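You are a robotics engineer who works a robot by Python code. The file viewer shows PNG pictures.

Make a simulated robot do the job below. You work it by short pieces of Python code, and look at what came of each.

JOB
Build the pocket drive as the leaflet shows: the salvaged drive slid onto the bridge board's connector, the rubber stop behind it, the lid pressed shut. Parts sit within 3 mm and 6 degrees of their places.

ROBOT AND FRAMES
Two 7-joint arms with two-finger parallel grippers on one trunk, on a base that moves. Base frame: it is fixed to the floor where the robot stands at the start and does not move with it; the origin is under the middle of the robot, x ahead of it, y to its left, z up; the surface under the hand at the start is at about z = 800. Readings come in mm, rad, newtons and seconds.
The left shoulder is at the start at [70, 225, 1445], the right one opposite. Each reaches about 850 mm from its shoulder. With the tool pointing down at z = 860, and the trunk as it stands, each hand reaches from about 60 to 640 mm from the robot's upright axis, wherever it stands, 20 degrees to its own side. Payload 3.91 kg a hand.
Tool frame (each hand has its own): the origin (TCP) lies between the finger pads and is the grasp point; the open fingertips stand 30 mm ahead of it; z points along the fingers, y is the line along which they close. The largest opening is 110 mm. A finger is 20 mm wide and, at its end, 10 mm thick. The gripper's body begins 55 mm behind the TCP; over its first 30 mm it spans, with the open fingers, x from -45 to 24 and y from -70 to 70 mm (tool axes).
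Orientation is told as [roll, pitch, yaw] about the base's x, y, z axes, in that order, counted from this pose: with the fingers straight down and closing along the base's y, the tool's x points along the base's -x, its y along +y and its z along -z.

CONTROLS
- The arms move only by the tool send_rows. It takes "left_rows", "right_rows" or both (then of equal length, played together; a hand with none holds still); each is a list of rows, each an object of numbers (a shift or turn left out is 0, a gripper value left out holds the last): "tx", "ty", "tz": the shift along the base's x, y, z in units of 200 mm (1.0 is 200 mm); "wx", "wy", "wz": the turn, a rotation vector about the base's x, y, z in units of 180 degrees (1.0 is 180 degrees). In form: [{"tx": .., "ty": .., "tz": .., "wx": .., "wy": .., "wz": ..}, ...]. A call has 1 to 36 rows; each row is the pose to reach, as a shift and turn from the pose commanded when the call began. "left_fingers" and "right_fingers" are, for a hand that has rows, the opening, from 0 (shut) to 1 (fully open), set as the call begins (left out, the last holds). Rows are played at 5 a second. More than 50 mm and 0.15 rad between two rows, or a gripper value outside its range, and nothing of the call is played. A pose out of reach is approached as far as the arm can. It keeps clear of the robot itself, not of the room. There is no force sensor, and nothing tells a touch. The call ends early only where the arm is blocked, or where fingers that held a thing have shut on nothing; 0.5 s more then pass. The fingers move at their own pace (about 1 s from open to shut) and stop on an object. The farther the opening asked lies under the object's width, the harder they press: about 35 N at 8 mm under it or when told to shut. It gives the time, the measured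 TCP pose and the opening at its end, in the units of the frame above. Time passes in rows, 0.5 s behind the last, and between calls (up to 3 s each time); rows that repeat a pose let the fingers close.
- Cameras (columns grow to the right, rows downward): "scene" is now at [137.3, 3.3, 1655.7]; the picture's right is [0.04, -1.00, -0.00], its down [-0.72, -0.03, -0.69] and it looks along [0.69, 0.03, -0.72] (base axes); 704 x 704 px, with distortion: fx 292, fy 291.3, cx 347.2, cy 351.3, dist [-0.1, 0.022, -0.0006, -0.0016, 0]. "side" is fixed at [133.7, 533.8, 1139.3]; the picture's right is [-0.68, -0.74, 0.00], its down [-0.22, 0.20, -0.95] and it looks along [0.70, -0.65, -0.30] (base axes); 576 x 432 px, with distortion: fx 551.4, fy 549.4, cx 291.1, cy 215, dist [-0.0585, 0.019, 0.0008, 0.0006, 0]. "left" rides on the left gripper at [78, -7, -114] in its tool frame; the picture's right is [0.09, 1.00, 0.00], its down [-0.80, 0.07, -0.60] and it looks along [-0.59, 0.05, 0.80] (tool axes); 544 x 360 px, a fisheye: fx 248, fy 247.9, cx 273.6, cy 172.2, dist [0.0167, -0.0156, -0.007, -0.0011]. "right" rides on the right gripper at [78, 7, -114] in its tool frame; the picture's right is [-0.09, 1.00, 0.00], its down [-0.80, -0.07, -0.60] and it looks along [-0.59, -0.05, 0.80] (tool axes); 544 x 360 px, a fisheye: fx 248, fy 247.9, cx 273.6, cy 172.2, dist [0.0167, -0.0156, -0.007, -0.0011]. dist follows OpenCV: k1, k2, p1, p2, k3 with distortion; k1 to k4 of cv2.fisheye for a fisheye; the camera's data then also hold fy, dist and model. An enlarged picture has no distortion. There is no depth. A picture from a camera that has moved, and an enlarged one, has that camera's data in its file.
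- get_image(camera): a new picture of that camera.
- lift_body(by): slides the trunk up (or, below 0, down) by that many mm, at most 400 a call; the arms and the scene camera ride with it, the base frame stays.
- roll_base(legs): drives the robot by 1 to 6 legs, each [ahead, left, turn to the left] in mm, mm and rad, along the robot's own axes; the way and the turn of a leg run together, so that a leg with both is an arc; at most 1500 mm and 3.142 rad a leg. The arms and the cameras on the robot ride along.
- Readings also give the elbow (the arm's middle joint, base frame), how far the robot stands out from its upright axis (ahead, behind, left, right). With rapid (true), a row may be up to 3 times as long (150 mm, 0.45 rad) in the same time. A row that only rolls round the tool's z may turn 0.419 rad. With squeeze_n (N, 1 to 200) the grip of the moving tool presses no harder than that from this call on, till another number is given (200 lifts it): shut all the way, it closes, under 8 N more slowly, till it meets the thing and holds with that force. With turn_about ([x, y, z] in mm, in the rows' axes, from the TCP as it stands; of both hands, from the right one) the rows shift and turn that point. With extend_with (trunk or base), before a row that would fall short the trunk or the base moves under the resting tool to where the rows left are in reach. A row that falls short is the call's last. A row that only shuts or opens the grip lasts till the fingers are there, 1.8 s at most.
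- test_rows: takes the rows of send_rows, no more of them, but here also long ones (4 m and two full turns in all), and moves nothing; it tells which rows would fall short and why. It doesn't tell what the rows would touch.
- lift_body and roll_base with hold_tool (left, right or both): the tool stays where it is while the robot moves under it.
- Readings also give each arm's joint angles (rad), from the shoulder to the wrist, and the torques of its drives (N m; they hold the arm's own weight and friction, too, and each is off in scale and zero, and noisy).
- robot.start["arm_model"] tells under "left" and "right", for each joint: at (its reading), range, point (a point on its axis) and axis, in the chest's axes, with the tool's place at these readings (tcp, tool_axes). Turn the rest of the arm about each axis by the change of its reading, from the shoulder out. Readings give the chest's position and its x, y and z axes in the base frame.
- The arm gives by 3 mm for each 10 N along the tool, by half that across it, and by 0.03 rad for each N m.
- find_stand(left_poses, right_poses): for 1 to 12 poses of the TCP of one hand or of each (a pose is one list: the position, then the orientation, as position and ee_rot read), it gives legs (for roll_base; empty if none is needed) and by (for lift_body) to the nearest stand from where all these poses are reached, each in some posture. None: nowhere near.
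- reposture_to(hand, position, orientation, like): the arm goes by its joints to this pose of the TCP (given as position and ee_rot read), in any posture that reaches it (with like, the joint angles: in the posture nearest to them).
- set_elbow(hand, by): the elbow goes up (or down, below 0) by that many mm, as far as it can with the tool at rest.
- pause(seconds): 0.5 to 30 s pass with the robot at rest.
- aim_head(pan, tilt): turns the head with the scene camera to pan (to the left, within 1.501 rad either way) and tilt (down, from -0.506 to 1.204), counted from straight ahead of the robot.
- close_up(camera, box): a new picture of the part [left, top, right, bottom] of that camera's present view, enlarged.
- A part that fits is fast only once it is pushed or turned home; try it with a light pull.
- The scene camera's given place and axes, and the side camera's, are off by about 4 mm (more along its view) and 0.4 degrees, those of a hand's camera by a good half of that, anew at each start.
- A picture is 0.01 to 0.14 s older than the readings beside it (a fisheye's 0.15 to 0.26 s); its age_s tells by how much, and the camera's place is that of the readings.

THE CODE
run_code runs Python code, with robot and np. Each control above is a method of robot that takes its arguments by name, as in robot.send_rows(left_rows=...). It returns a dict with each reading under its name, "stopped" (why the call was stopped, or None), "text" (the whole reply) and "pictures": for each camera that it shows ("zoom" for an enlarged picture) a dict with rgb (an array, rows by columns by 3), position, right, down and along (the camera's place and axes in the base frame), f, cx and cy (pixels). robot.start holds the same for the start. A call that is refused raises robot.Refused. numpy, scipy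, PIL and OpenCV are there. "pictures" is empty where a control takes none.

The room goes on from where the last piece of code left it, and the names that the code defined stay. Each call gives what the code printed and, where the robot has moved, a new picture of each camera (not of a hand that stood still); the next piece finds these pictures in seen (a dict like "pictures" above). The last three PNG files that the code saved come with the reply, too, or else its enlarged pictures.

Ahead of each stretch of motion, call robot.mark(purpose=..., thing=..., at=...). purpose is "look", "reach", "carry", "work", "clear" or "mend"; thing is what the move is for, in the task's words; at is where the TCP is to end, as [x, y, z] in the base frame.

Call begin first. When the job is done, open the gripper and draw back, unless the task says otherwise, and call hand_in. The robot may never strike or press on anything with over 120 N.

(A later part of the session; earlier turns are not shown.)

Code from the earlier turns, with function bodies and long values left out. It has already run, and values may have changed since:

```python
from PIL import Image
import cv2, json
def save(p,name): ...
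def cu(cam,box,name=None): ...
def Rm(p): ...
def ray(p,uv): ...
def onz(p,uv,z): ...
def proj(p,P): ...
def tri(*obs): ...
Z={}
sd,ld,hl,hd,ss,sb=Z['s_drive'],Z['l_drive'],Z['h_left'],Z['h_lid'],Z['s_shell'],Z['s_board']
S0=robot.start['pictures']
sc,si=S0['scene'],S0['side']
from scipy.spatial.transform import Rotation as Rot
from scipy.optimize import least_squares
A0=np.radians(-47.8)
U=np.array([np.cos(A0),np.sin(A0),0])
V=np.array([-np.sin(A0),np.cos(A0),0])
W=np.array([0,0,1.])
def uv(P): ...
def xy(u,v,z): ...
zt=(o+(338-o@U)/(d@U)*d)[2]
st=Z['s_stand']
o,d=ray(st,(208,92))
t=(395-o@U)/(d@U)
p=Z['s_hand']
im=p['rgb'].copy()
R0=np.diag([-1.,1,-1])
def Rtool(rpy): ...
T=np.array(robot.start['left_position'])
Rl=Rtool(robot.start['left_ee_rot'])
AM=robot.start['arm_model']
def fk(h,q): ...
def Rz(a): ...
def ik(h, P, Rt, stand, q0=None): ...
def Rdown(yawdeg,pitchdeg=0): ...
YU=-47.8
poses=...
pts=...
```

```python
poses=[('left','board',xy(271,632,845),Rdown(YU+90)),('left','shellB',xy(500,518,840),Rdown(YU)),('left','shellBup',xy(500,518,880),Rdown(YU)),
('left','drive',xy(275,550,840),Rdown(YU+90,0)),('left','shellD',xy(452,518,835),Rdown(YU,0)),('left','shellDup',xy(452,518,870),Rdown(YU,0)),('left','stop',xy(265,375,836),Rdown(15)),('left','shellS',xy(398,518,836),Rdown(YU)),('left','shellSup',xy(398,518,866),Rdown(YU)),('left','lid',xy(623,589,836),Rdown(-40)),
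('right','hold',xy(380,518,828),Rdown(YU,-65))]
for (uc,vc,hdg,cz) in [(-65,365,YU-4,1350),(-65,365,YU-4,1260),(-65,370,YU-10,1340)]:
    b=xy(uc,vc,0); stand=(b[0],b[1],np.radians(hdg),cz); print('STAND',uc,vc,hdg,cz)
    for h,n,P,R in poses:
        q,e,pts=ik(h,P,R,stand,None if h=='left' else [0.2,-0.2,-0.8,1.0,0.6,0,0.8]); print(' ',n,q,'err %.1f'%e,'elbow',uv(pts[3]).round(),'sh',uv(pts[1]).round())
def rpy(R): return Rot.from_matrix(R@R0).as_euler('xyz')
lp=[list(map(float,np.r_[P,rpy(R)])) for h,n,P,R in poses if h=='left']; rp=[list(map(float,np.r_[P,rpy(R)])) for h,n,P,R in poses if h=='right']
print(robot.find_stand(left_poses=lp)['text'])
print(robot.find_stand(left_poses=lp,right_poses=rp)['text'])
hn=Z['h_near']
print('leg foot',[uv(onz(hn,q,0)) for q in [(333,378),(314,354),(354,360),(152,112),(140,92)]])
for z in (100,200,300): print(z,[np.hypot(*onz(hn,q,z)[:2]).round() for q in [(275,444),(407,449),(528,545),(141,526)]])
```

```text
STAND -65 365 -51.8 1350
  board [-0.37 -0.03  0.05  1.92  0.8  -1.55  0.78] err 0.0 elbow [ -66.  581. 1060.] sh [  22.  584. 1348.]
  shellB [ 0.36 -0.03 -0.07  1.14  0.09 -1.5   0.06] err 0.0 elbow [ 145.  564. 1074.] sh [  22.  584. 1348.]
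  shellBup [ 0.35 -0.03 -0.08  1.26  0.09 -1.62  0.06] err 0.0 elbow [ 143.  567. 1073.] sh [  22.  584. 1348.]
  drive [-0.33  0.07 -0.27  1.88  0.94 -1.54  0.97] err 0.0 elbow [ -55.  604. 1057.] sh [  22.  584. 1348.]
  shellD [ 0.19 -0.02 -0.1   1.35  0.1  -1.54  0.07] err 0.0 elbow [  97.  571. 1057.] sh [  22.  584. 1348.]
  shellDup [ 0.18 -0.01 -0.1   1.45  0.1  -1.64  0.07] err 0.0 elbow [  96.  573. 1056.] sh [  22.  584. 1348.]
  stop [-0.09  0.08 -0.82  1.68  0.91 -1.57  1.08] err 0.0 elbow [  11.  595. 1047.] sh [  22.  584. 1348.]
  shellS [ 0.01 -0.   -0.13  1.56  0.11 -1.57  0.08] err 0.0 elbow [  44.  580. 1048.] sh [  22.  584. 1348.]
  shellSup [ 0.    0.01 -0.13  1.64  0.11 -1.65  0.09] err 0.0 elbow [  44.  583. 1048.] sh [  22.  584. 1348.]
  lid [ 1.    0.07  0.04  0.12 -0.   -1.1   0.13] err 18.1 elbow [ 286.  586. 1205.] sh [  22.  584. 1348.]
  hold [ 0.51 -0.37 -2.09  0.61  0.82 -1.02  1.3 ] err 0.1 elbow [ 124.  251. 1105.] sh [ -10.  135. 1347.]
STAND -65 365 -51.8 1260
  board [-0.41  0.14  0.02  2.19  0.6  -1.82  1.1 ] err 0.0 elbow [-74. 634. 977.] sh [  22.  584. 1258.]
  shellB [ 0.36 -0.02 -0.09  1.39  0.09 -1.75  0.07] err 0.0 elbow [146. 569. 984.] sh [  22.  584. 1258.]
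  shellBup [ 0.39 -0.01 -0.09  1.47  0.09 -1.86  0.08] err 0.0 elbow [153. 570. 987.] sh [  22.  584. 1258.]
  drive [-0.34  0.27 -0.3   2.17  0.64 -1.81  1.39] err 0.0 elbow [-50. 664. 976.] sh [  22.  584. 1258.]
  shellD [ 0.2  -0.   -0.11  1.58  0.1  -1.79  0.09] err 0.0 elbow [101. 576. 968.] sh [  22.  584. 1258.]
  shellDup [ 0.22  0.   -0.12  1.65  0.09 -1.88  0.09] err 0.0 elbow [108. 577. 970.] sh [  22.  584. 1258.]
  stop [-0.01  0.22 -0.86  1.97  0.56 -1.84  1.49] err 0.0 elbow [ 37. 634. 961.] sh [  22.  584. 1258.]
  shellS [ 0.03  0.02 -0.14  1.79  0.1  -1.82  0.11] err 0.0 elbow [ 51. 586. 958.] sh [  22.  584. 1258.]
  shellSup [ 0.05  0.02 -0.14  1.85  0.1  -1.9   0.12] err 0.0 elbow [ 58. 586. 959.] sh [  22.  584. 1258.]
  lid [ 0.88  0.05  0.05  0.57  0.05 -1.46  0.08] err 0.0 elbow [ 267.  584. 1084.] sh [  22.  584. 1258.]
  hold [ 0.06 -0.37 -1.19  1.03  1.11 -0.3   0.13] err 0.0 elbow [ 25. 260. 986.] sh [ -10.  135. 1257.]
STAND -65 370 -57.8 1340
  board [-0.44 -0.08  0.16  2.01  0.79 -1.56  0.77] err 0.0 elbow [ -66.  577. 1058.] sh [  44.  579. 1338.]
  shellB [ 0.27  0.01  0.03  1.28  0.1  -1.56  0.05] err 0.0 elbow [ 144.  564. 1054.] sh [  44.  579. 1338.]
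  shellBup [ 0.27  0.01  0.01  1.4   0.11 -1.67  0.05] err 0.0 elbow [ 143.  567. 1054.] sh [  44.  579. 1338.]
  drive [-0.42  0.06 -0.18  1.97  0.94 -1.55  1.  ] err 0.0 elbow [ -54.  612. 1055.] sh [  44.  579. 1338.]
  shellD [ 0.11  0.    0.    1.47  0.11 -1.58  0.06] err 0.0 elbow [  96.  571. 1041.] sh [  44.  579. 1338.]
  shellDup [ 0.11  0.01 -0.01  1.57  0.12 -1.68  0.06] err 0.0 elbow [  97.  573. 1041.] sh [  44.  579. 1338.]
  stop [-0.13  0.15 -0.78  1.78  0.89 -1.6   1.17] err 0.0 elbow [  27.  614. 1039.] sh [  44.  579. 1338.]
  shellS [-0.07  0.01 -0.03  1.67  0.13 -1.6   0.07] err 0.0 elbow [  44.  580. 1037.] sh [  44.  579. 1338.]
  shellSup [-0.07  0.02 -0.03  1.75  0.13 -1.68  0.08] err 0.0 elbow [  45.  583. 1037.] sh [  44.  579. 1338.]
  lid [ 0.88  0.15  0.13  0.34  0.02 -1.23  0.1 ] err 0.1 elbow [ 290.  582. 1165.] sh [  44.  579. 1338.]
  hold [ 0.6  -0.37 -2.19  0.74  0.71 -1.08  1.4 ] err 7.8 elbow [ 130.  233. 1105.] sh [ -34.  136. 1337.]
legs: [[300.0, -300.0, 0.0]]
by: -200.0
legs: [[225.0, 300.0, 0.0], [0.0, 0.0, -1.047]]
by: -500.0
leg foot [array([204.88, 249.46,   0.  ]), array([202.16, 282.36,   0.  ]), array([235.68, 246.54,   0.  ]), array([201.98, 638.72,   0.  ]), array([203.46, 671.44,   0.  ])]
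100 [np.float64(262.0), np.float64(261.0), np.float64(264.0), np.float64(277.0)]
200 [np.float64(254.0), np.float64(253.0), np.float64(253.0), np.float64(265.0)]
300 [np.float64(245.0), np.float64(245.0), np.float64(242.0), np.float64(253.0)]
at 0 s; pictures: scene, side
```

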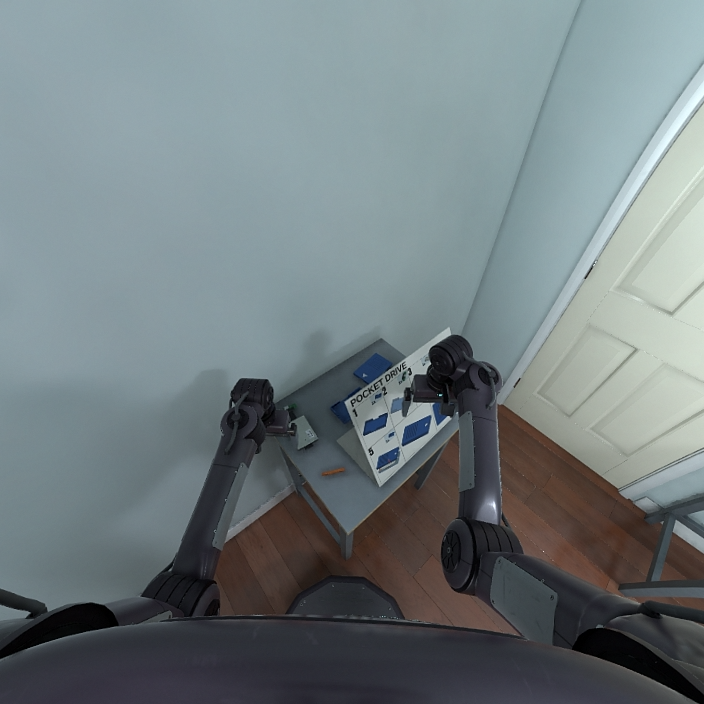

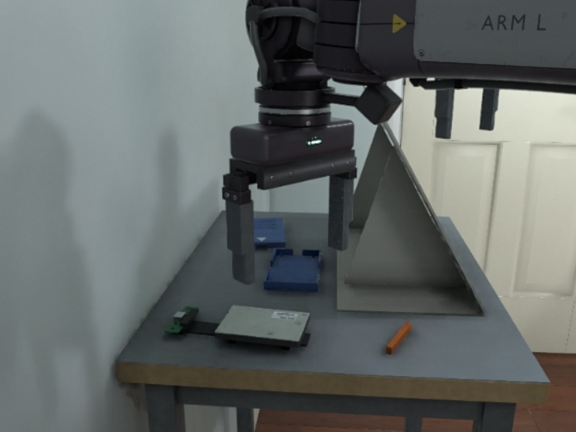

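```python
from scipy.spatial.transform import Slerp
from scipy.interpolate import PchipInterpolator
LAST=robot.start
def meas(h,r=None):
    r=r or LAST; return np.array(r[h+'_position'],float),Rtool(r[h+'_ee_rot'])
CMD={h:meas(h) for h in('left','right')}
def path(h,wps,speed,wsp):
    Ps=np.array([CMD[h][0]]+[w[0] for w in wps]); Rs=Rot.from_matrix([CMD[h][1]]+[w[1] for w in wps])
    dt=[max(np.linalg.norm(Ps[i+1]-Ps[i])/speed,(Rs[i+1]*Rs[i].inv()).magnitude()/wsp,1e-3) for i in range(len(wps))]
    ts=np.r_[0,np.cumsum(dt)]
    return ts[-1],PchipInterpolator(ts/ts[-1],Ps),Slerp(ts/ts[-1],Rs)
def ease(t,a=0.25):
    vm=1/(1-a)
    return np.where(t<a,vm*t*t/(2*a),np.where(t>1-a,1-vm*(1-t)**2/(2*a),vm*(t-a/2)))
def mkrows(left=None,right=None,speed=120,wsp=0.5,nmin=2):
    pl={h:path(h,w,speed,wsp) for h,w in(('left',left),('right',right)) if w}
    n=int(min(36,max(nmin,np.ceil(5*max(p[0] for p in pl.values())))))
    s=np.clip(ease(np.arange(1,n+1)/n),0,1); out={}
    for h,(T,fp,fr) in pl.items():
        rows=[]
        for k in s:
            d=(fp(k)-CMD[h][0])/200; w=(fr(k)*Rot.from_matrix(CMD[h][1]).inv()).as_rotvec()/np.pi
            rows.append(dict(zip(('tx','ty','tz','wx','wy','wz'),map(float,np.r_[d,w]))))
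        out[h+'_rows']=rows
    return out
def rep(r,hs=('left','right')):
    global LAST; LAST=r
    print('t',r['t'],'stopped',r['stopped'],'chest',r['chest position'],'base',r['robot x, y, heading'])
    for h in hs:
        P,R=meas(h,r); print(h,'uvz',uv(P),'cmd',uv(CMD[h][0]),'rpy',np.degrees(r[h+'_ee_rot']),'w',r[h+'_gripper_width'],'elbow',uv(r[h+'_elbow']).round(),'\n  q',r[h+'_joint angles'],'tau',r[h+'_joint torques'])
def go(left=None,right=None,speed=120,wsp=0.5,nmin=2,test=False,**kw):
    rows=mkrows(left,right,speed,wsp,nmin)
    if test: print(robot.test_rows(**rows)['text']); return
    r=robot.send_rows(**rows,**kw)
    for h,w in(('left',left),('right',right)):
        if w: CMD[h]=(np.array(w[-1][0],float),w[-1][1])
    rep(r,[h for h,w in(('left',left),('right',right)) if w])
    if r['stopped']: print(r['text'])
    return r
def mark(p,t,P): robot.mark(purpose=p,thing=t,at=[float(round(x,1)) for x in P])
PL=xy(262,590,960); RL=Rdown(36); PR=np.array([400,-235,1035.]); RR=Rdown(0,-30)
go(left=[(PL,RL)],right=[(PR,RR)],test=True)
# pictures for calibration before anything moves
Z['l0_f2']=cu('left',[325,105,425,215],'a.png')
Z['s0_f2']=cu('side',[295,205,391,277],'b.png')
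Z['s0_rf']=cu('side',[415,85,511,157],'c.png')
```

```text
every row is in reach
at 0 s; pictures: scene, side, a.png, b.png, c.png
```

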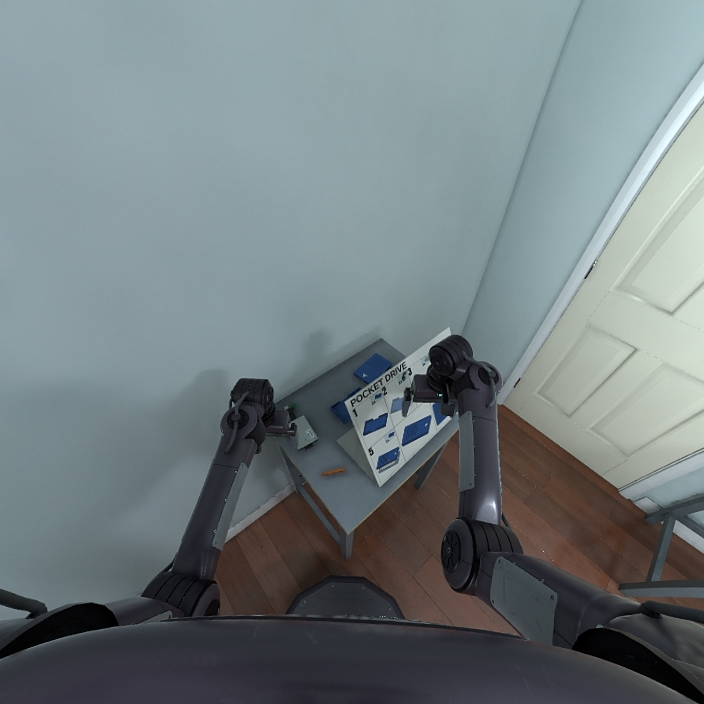

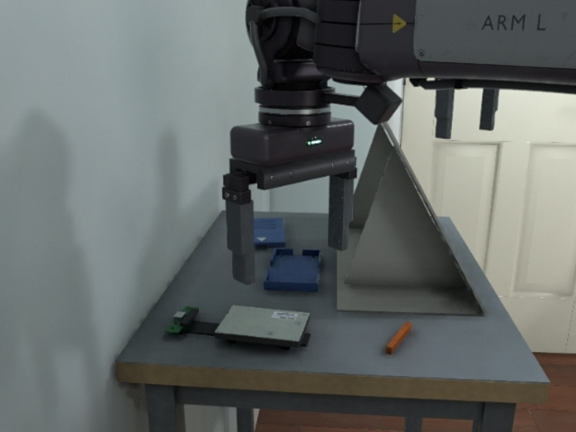

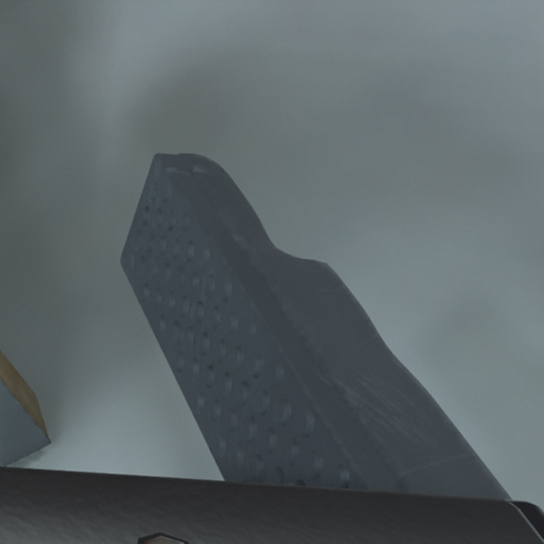

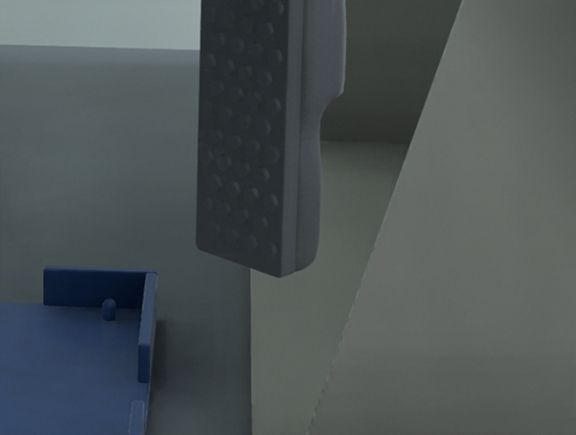

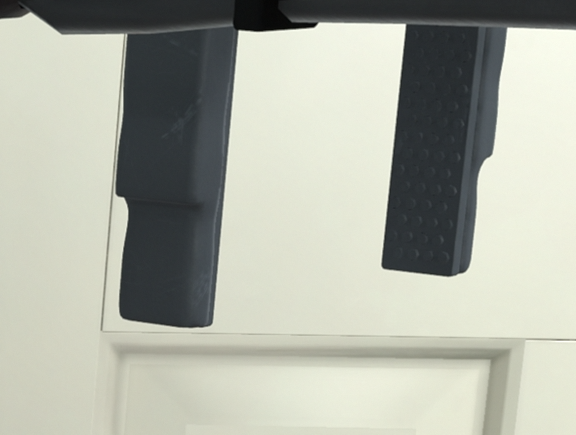

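```python
mark('reach','bridge board',PL)
r=go(left=[(PL,RL)],right=[(PR,RR)],speed=110,wsp=0.45,left_fingers=0.56)
R1=r
Z['leaf']=cu('scene',[385,325,502,442],'a.png')
Z['l1']=cu('left',[190,95,350,205],'b.png')
Z['s1_f']=cu('side',[160,200,280,290],'c.png')
```

```text
t 2.5 stopped None chest [4.3, -0.5, 1445.1] base [-1.3, 2.2, 0.001]
left uvz [262.53 590.1  962.1 ] cmd [262. 590. 960.] rpy [-0.11 -0.11 35.98] w 61.6 elbow [  18.  325. 1210.] 
  q [0.595, -0.063, -0.035, 0.878, 0.307, -1.464, 0.386] tau [11.83, -0.34, -0.02, 11.35, -0.01, -0.06, 0.05]
right uvz [ 442.18  139.15 1034.3 ] cmd [ 442.78  138.47 1035.  ] rpy [ -0.17 -29.85  -0.23] w 110.0 elbow [ 257. -267. 1196.] 
  q [-0.435, 0.49, -0.035, 2.192, -0.562, -1.11, 0.946] tau [3.95, 4.63, 3.2, 10.14, 0.23, 0.24, -0.06]
at 3 s; pictures: scene, right, left, side, a.png, b.png, c.png
```

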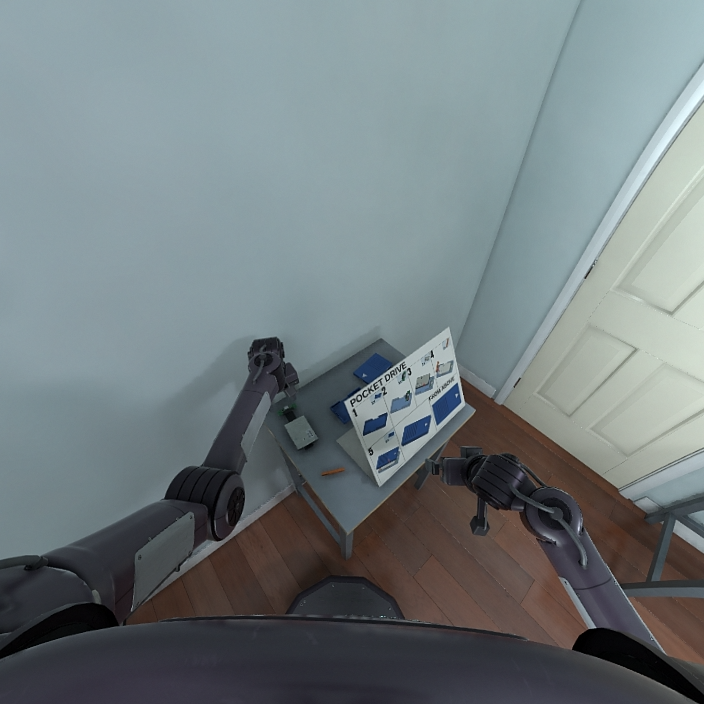

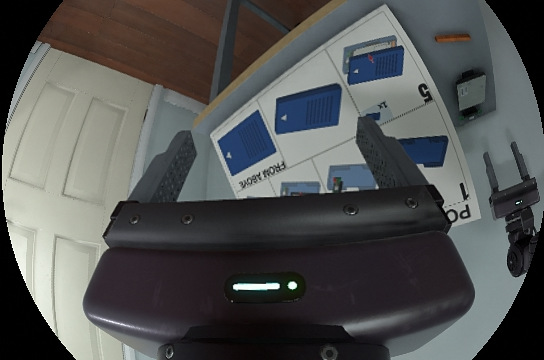

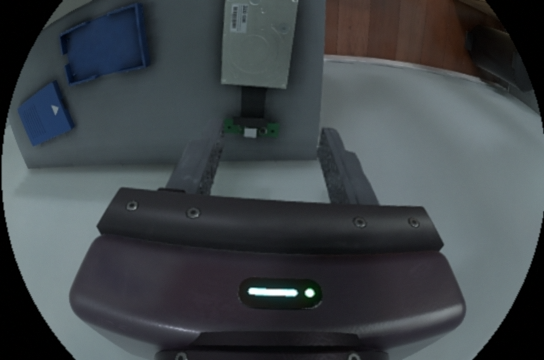

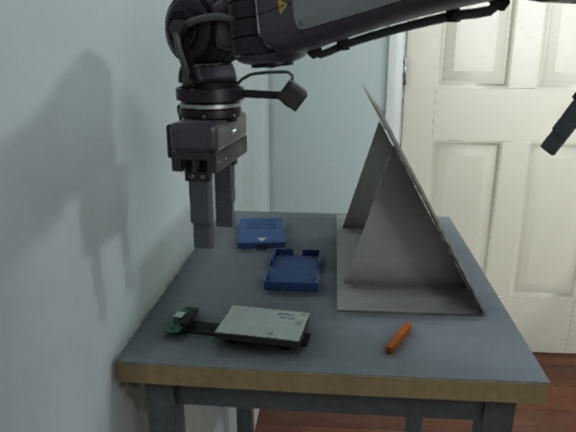

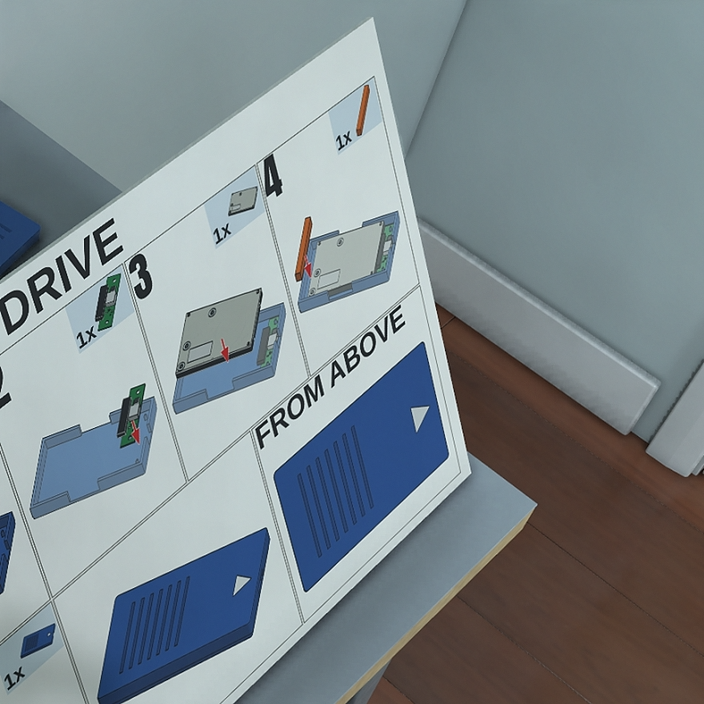

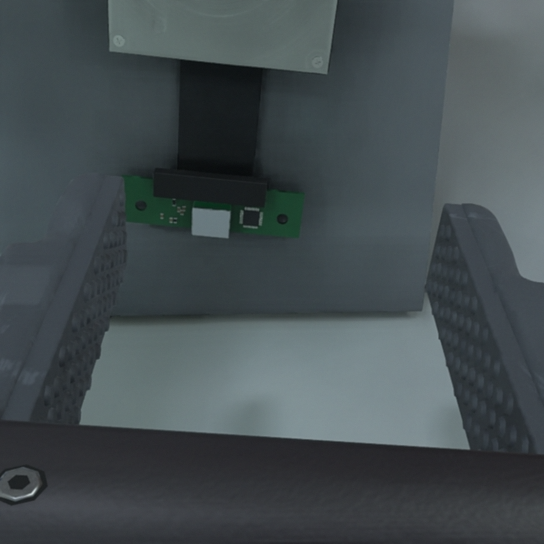

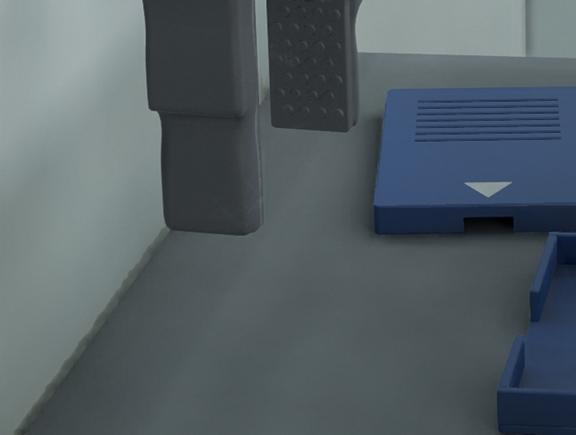

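```python
Z['l1_board']=cu('left',[205,85,296,160],'a.png')
Z['l1_shell']=cu('left',[50,0,160,95],'b.png')
Z['l1_drive']=cu('left',[205,0,315,100],'c.png')
```

```text
at 3 s; pictures: a.png, b.png, c.png
```

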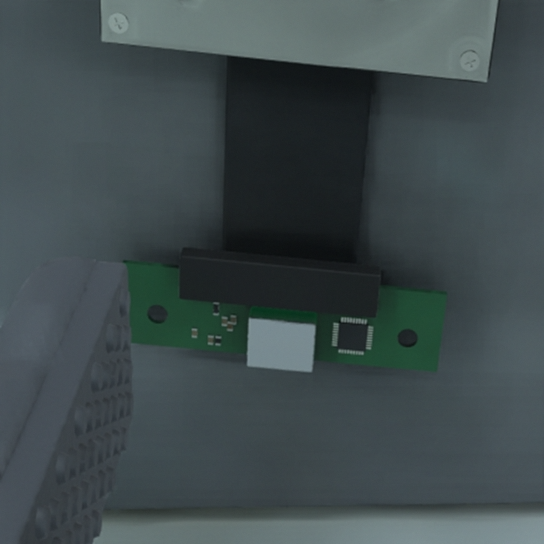

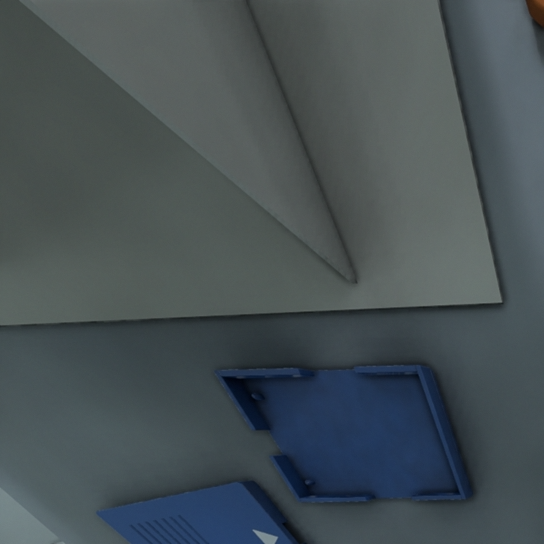

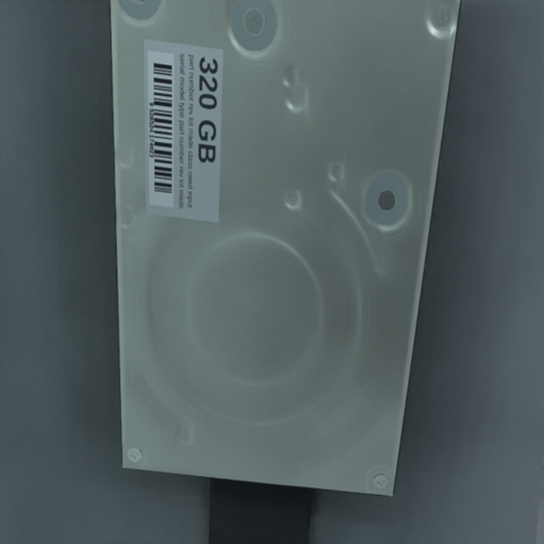

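```python
Z['l1_lid']=cu('left',[10,72,90,155],'a.png')
Z['h1']=cu('scene',[240,360,357,477],'b.png')
Z['r1']=cu('right',[425,25,505,135],'c.png')
```

```text
at 3 s; pictures: a.png, b.png, c.png
```

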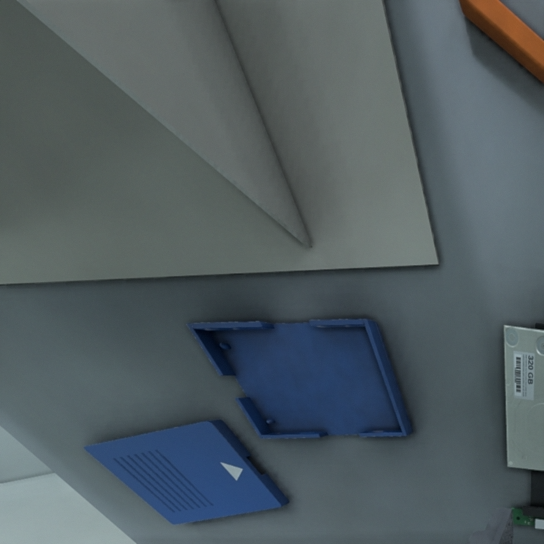

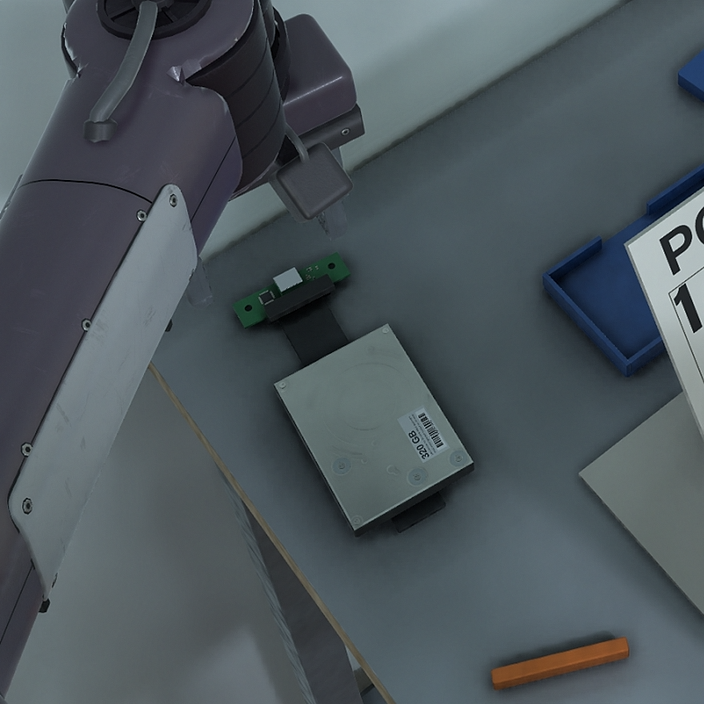

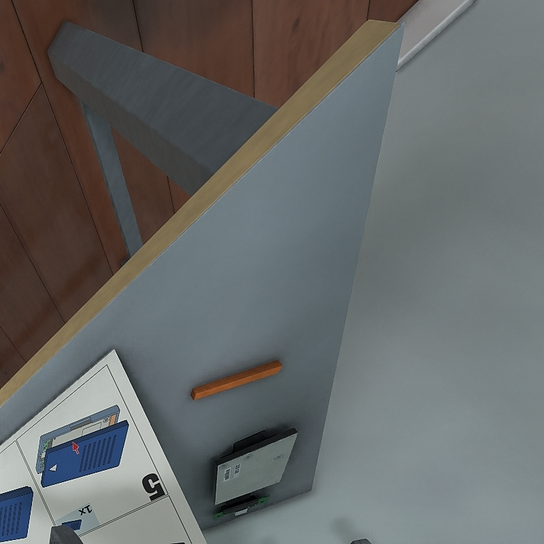

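```python
z=cu('scene',[385,335,465,415])
def conv(pa,pb,q):
    o,d=ray(pa,q); return proj(pb,o+d*1000)[0]
src=np.float32([conv(Z['leaf'],z,q) for q in [(125,262),(374,77),(419,285),(187,481)]])
dst=np.float32([(500,0),(1500,0),(1500,620),(500,620)])
Image.fromarray(cv2.warpPerspective(z['rgb'],cv2.getPerspectiveTransform(src,dst),(1500,620),flags=cv2.INTER_CUBIC)).save('a.png')
Z['s1_lid']=cu('side',[225,200,321,272],'b.png')
Z['s1_w']=cu('side',[140,0,330,190],'c.png')
```

```text
at 3 s; pictures: a.png, b.png, c.png
```

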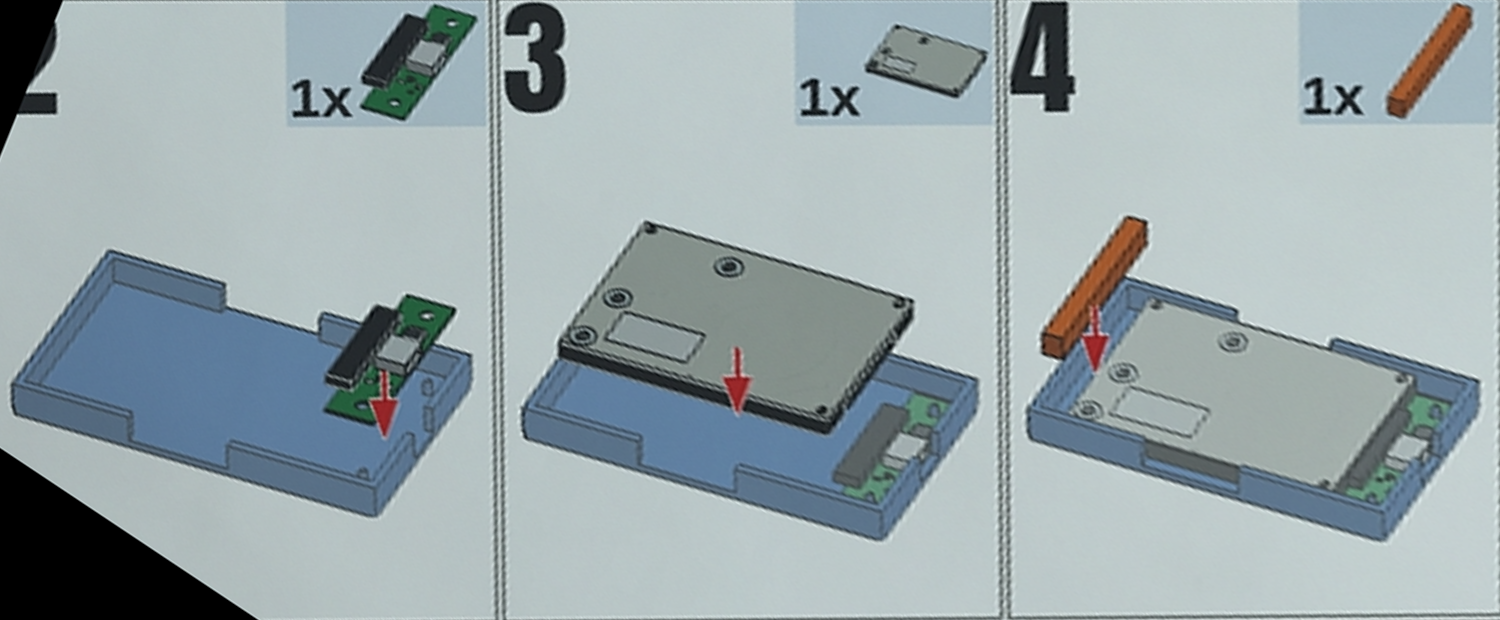

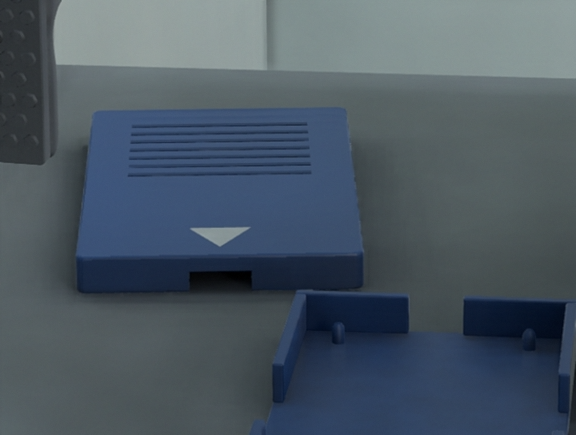

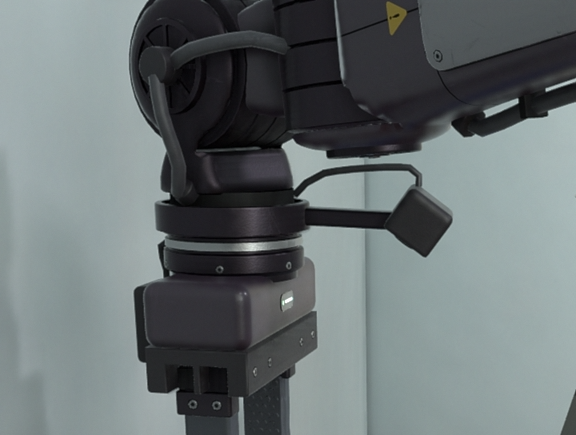

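```python
def camtool(h,p,r):
    P,R=meas(h,r); return R.T@(np.array(p['position'])-P),(Rm(p)@R).round(4).tolist()
print(camtool('left',S0['left'],robot.start));print(camtool('left',Z['l_drive'],robot.start));print(camtool('left',Z['l1_board'],R1));print(camtool('left',Z['l1'],R1))
print(camtool('right',S0['right'],robot.start));print(camtool('right',Z['r1'],R1))
print(R1['pictures'].keys(), Z['l1']['position'],Z['l1_board']['position'],Z['l1_lid']['position'],Z['h1']['position'],hl['position'])
for rr in (robot.start,R1):
  for h in('left','right'):
    p,R,_=fk(h,rr[h+'_joint angles']); A=np.array(rr['chest axes']).T; print(h,A@p+rr['chest position']-np.array(rr[h+'_position']))
def crop(p,box,s=4,name='a.png',pts=None,gam=0.7,grid=10):
    im=(255*(p['rgb']/255.)**gam).astype(np.uint8)[box[1]:box[3],box[0]:box[2]]
    im=cv2.resize(im,None,fx=s,fy=s,interpolation=cv2.INTER_CUBIC)
    if grid:
        for x in range(-(-box[0]//grid)*grid,box[2],grid):
            X=int((x-box[0]+.5)*s); cv2.line(im,(X,0),(X,6),(255,255,0),1)
            if x%(2*grid)==0: cv2.putText(im,str(x),(X-12,18),0,0.38,(255,255,0),1)
        for y in range(-(-box[1]//grid)*grid,box[3],grid):
            Y=int((y-box[1]+.5)*s); cv2.line(im,(0,Y),(6,Y),(255,255,0),1)
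            if y%(2*grid)==0: cv2.putText(im,str(y),(8,Y+4),0,0.38,(255,255,0),1)
    if pts is not None:
        for q in pts: cv2.circle(im,(int((q[0]-box[0]+.5)*s),int((q[1]-box[1]+.5)*s)),2,(255,0,0),-1)
    Image.fromarray(im).save(name)
crop(sb,[70,110,320,320],4,'a.png'); crop(ss,[100,85,470,365],3,'b.png'); crop(Z['l1_shell'],[205,350,485,515],4,'c.png')
```

```text
(array([  78.41,   -6.88, -113.32]), [[0.0902, 0.9959, -0.0001], [-0.8013, 0.0725, -0.5939], [-0.5915, 0.0537, 0.8046]])
(array([  78.41,   -6.88, -113.32]), [[0.0902, 0.9959, -0.0001], [-0.8013, 0.0725, -0.5939], [-0.5915, 0.0537, 0.8046]])
(array([  77.53,   -5.19, -113.15]), [[0.0882, 0.9961, 0.0003], [-0.8012, 0.0712, -0.594], [-0.5918, 0.0522, 0.8044]])
(array([  77.53,   -5.19, -113.15]), [[0.0882, 0.9961, 0.0003], [-0.8012, 0.0712, -0.594], [-0.5918, 0.0522, 0.8044]])
(array([  76.5 ,    8.79, -112.01]), [[-0.0901, 0.9959, -0.0003], [-0.8002, -0.0725, -0.5952], [-0.5929, -0.0534, 0.8036]])
(array([  76.64,    5.97, -112.83]), [[-0.0859, 0.9963, 0.0008], [-0.8024, -0.0688, -0.5928], [-0.5905, -0.0516, 0.8053]])
dict_keys([]) [ 553.5  152.2 1075.1] [ 553.5  152.2 1075.1] [ 553.5  152.2 1075.1] [ 136.6    2.2 1655.8] [ 137.3    3.3 1655.7]
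left [-4.27 -0.71  3.15]
right [-5.29  0.33  2.32]
left [-5.33  1.27  2.27]
right [-3.97 -0.65  1.96]
at 3 s; pictures: a.png, b.png, c.png
```

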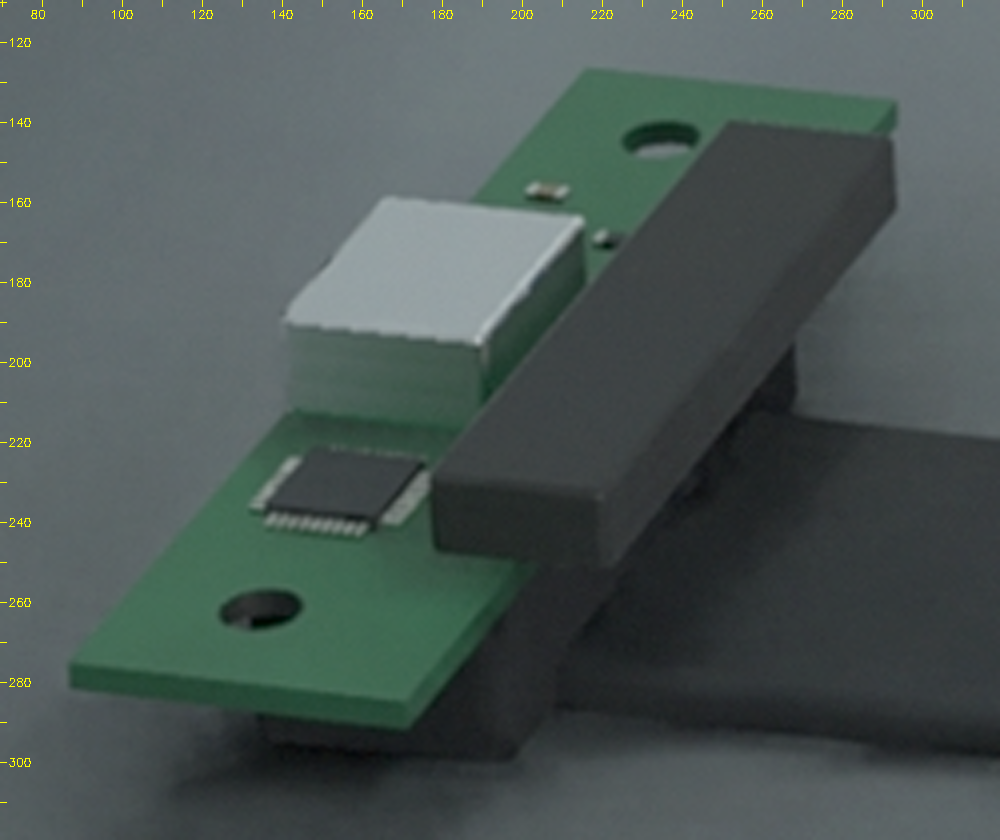

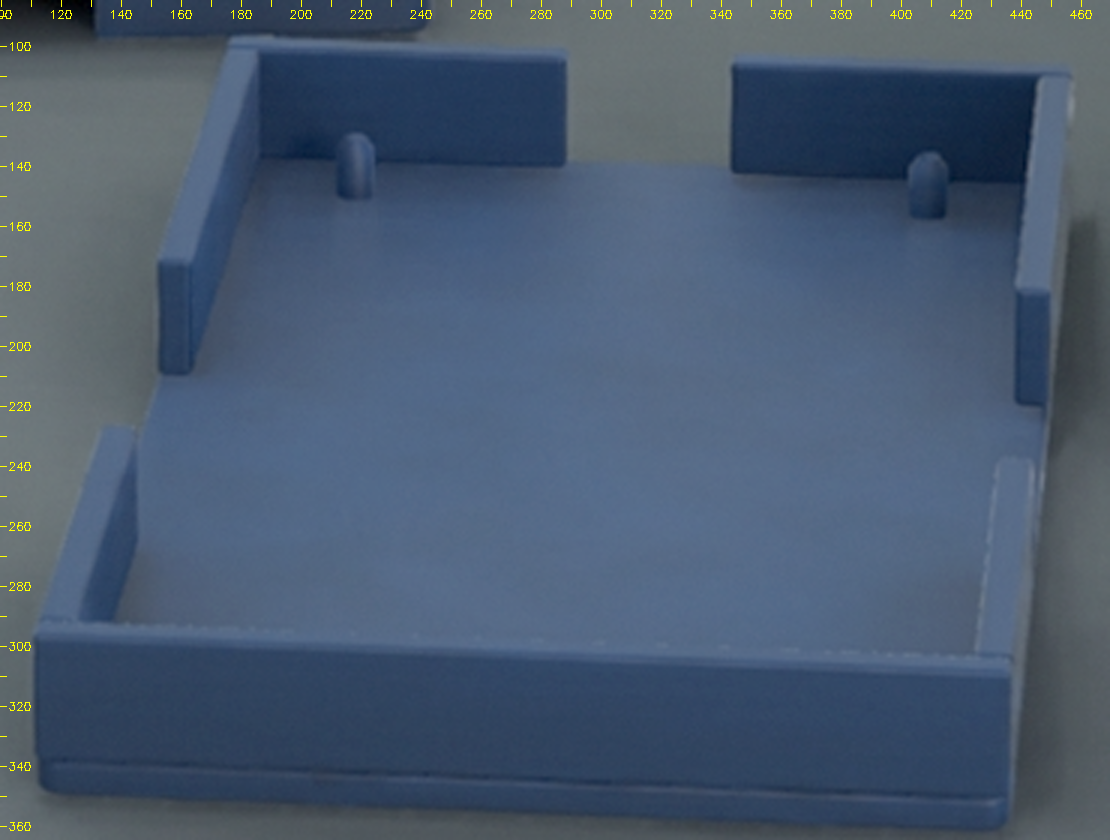

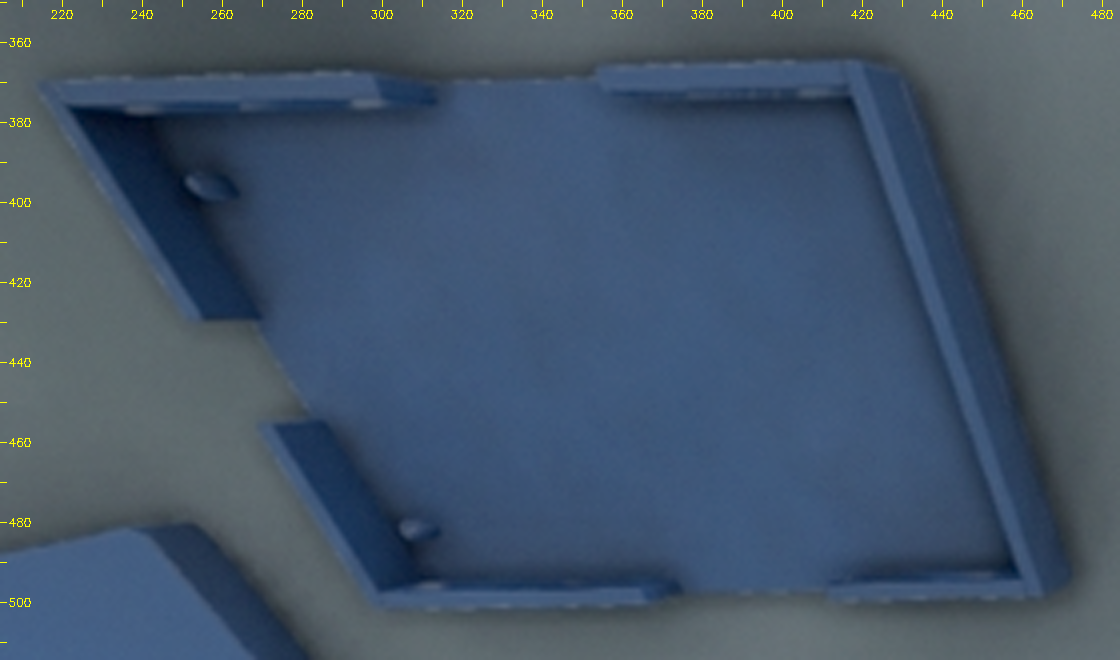

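```python
crop(Z['l1_board'],[100,235,460,385],3,'a.png')
Z['l1_fa']=cu('left',[170,105,261,196]); Z['l1_fb']=cu('left',[275,100,366,191])
Image.fromarray(np.hstack([(255*(Z[k]['rgb']/255.)**.6).astype(np.uint8) for k in('l1_fa','l1_fb')])).save('b.png')
crop(Z['h1'],[180,190,500,550],3,'c.png')
```

```text
at 3 s; pictures: a.png, b.png, c.png
```

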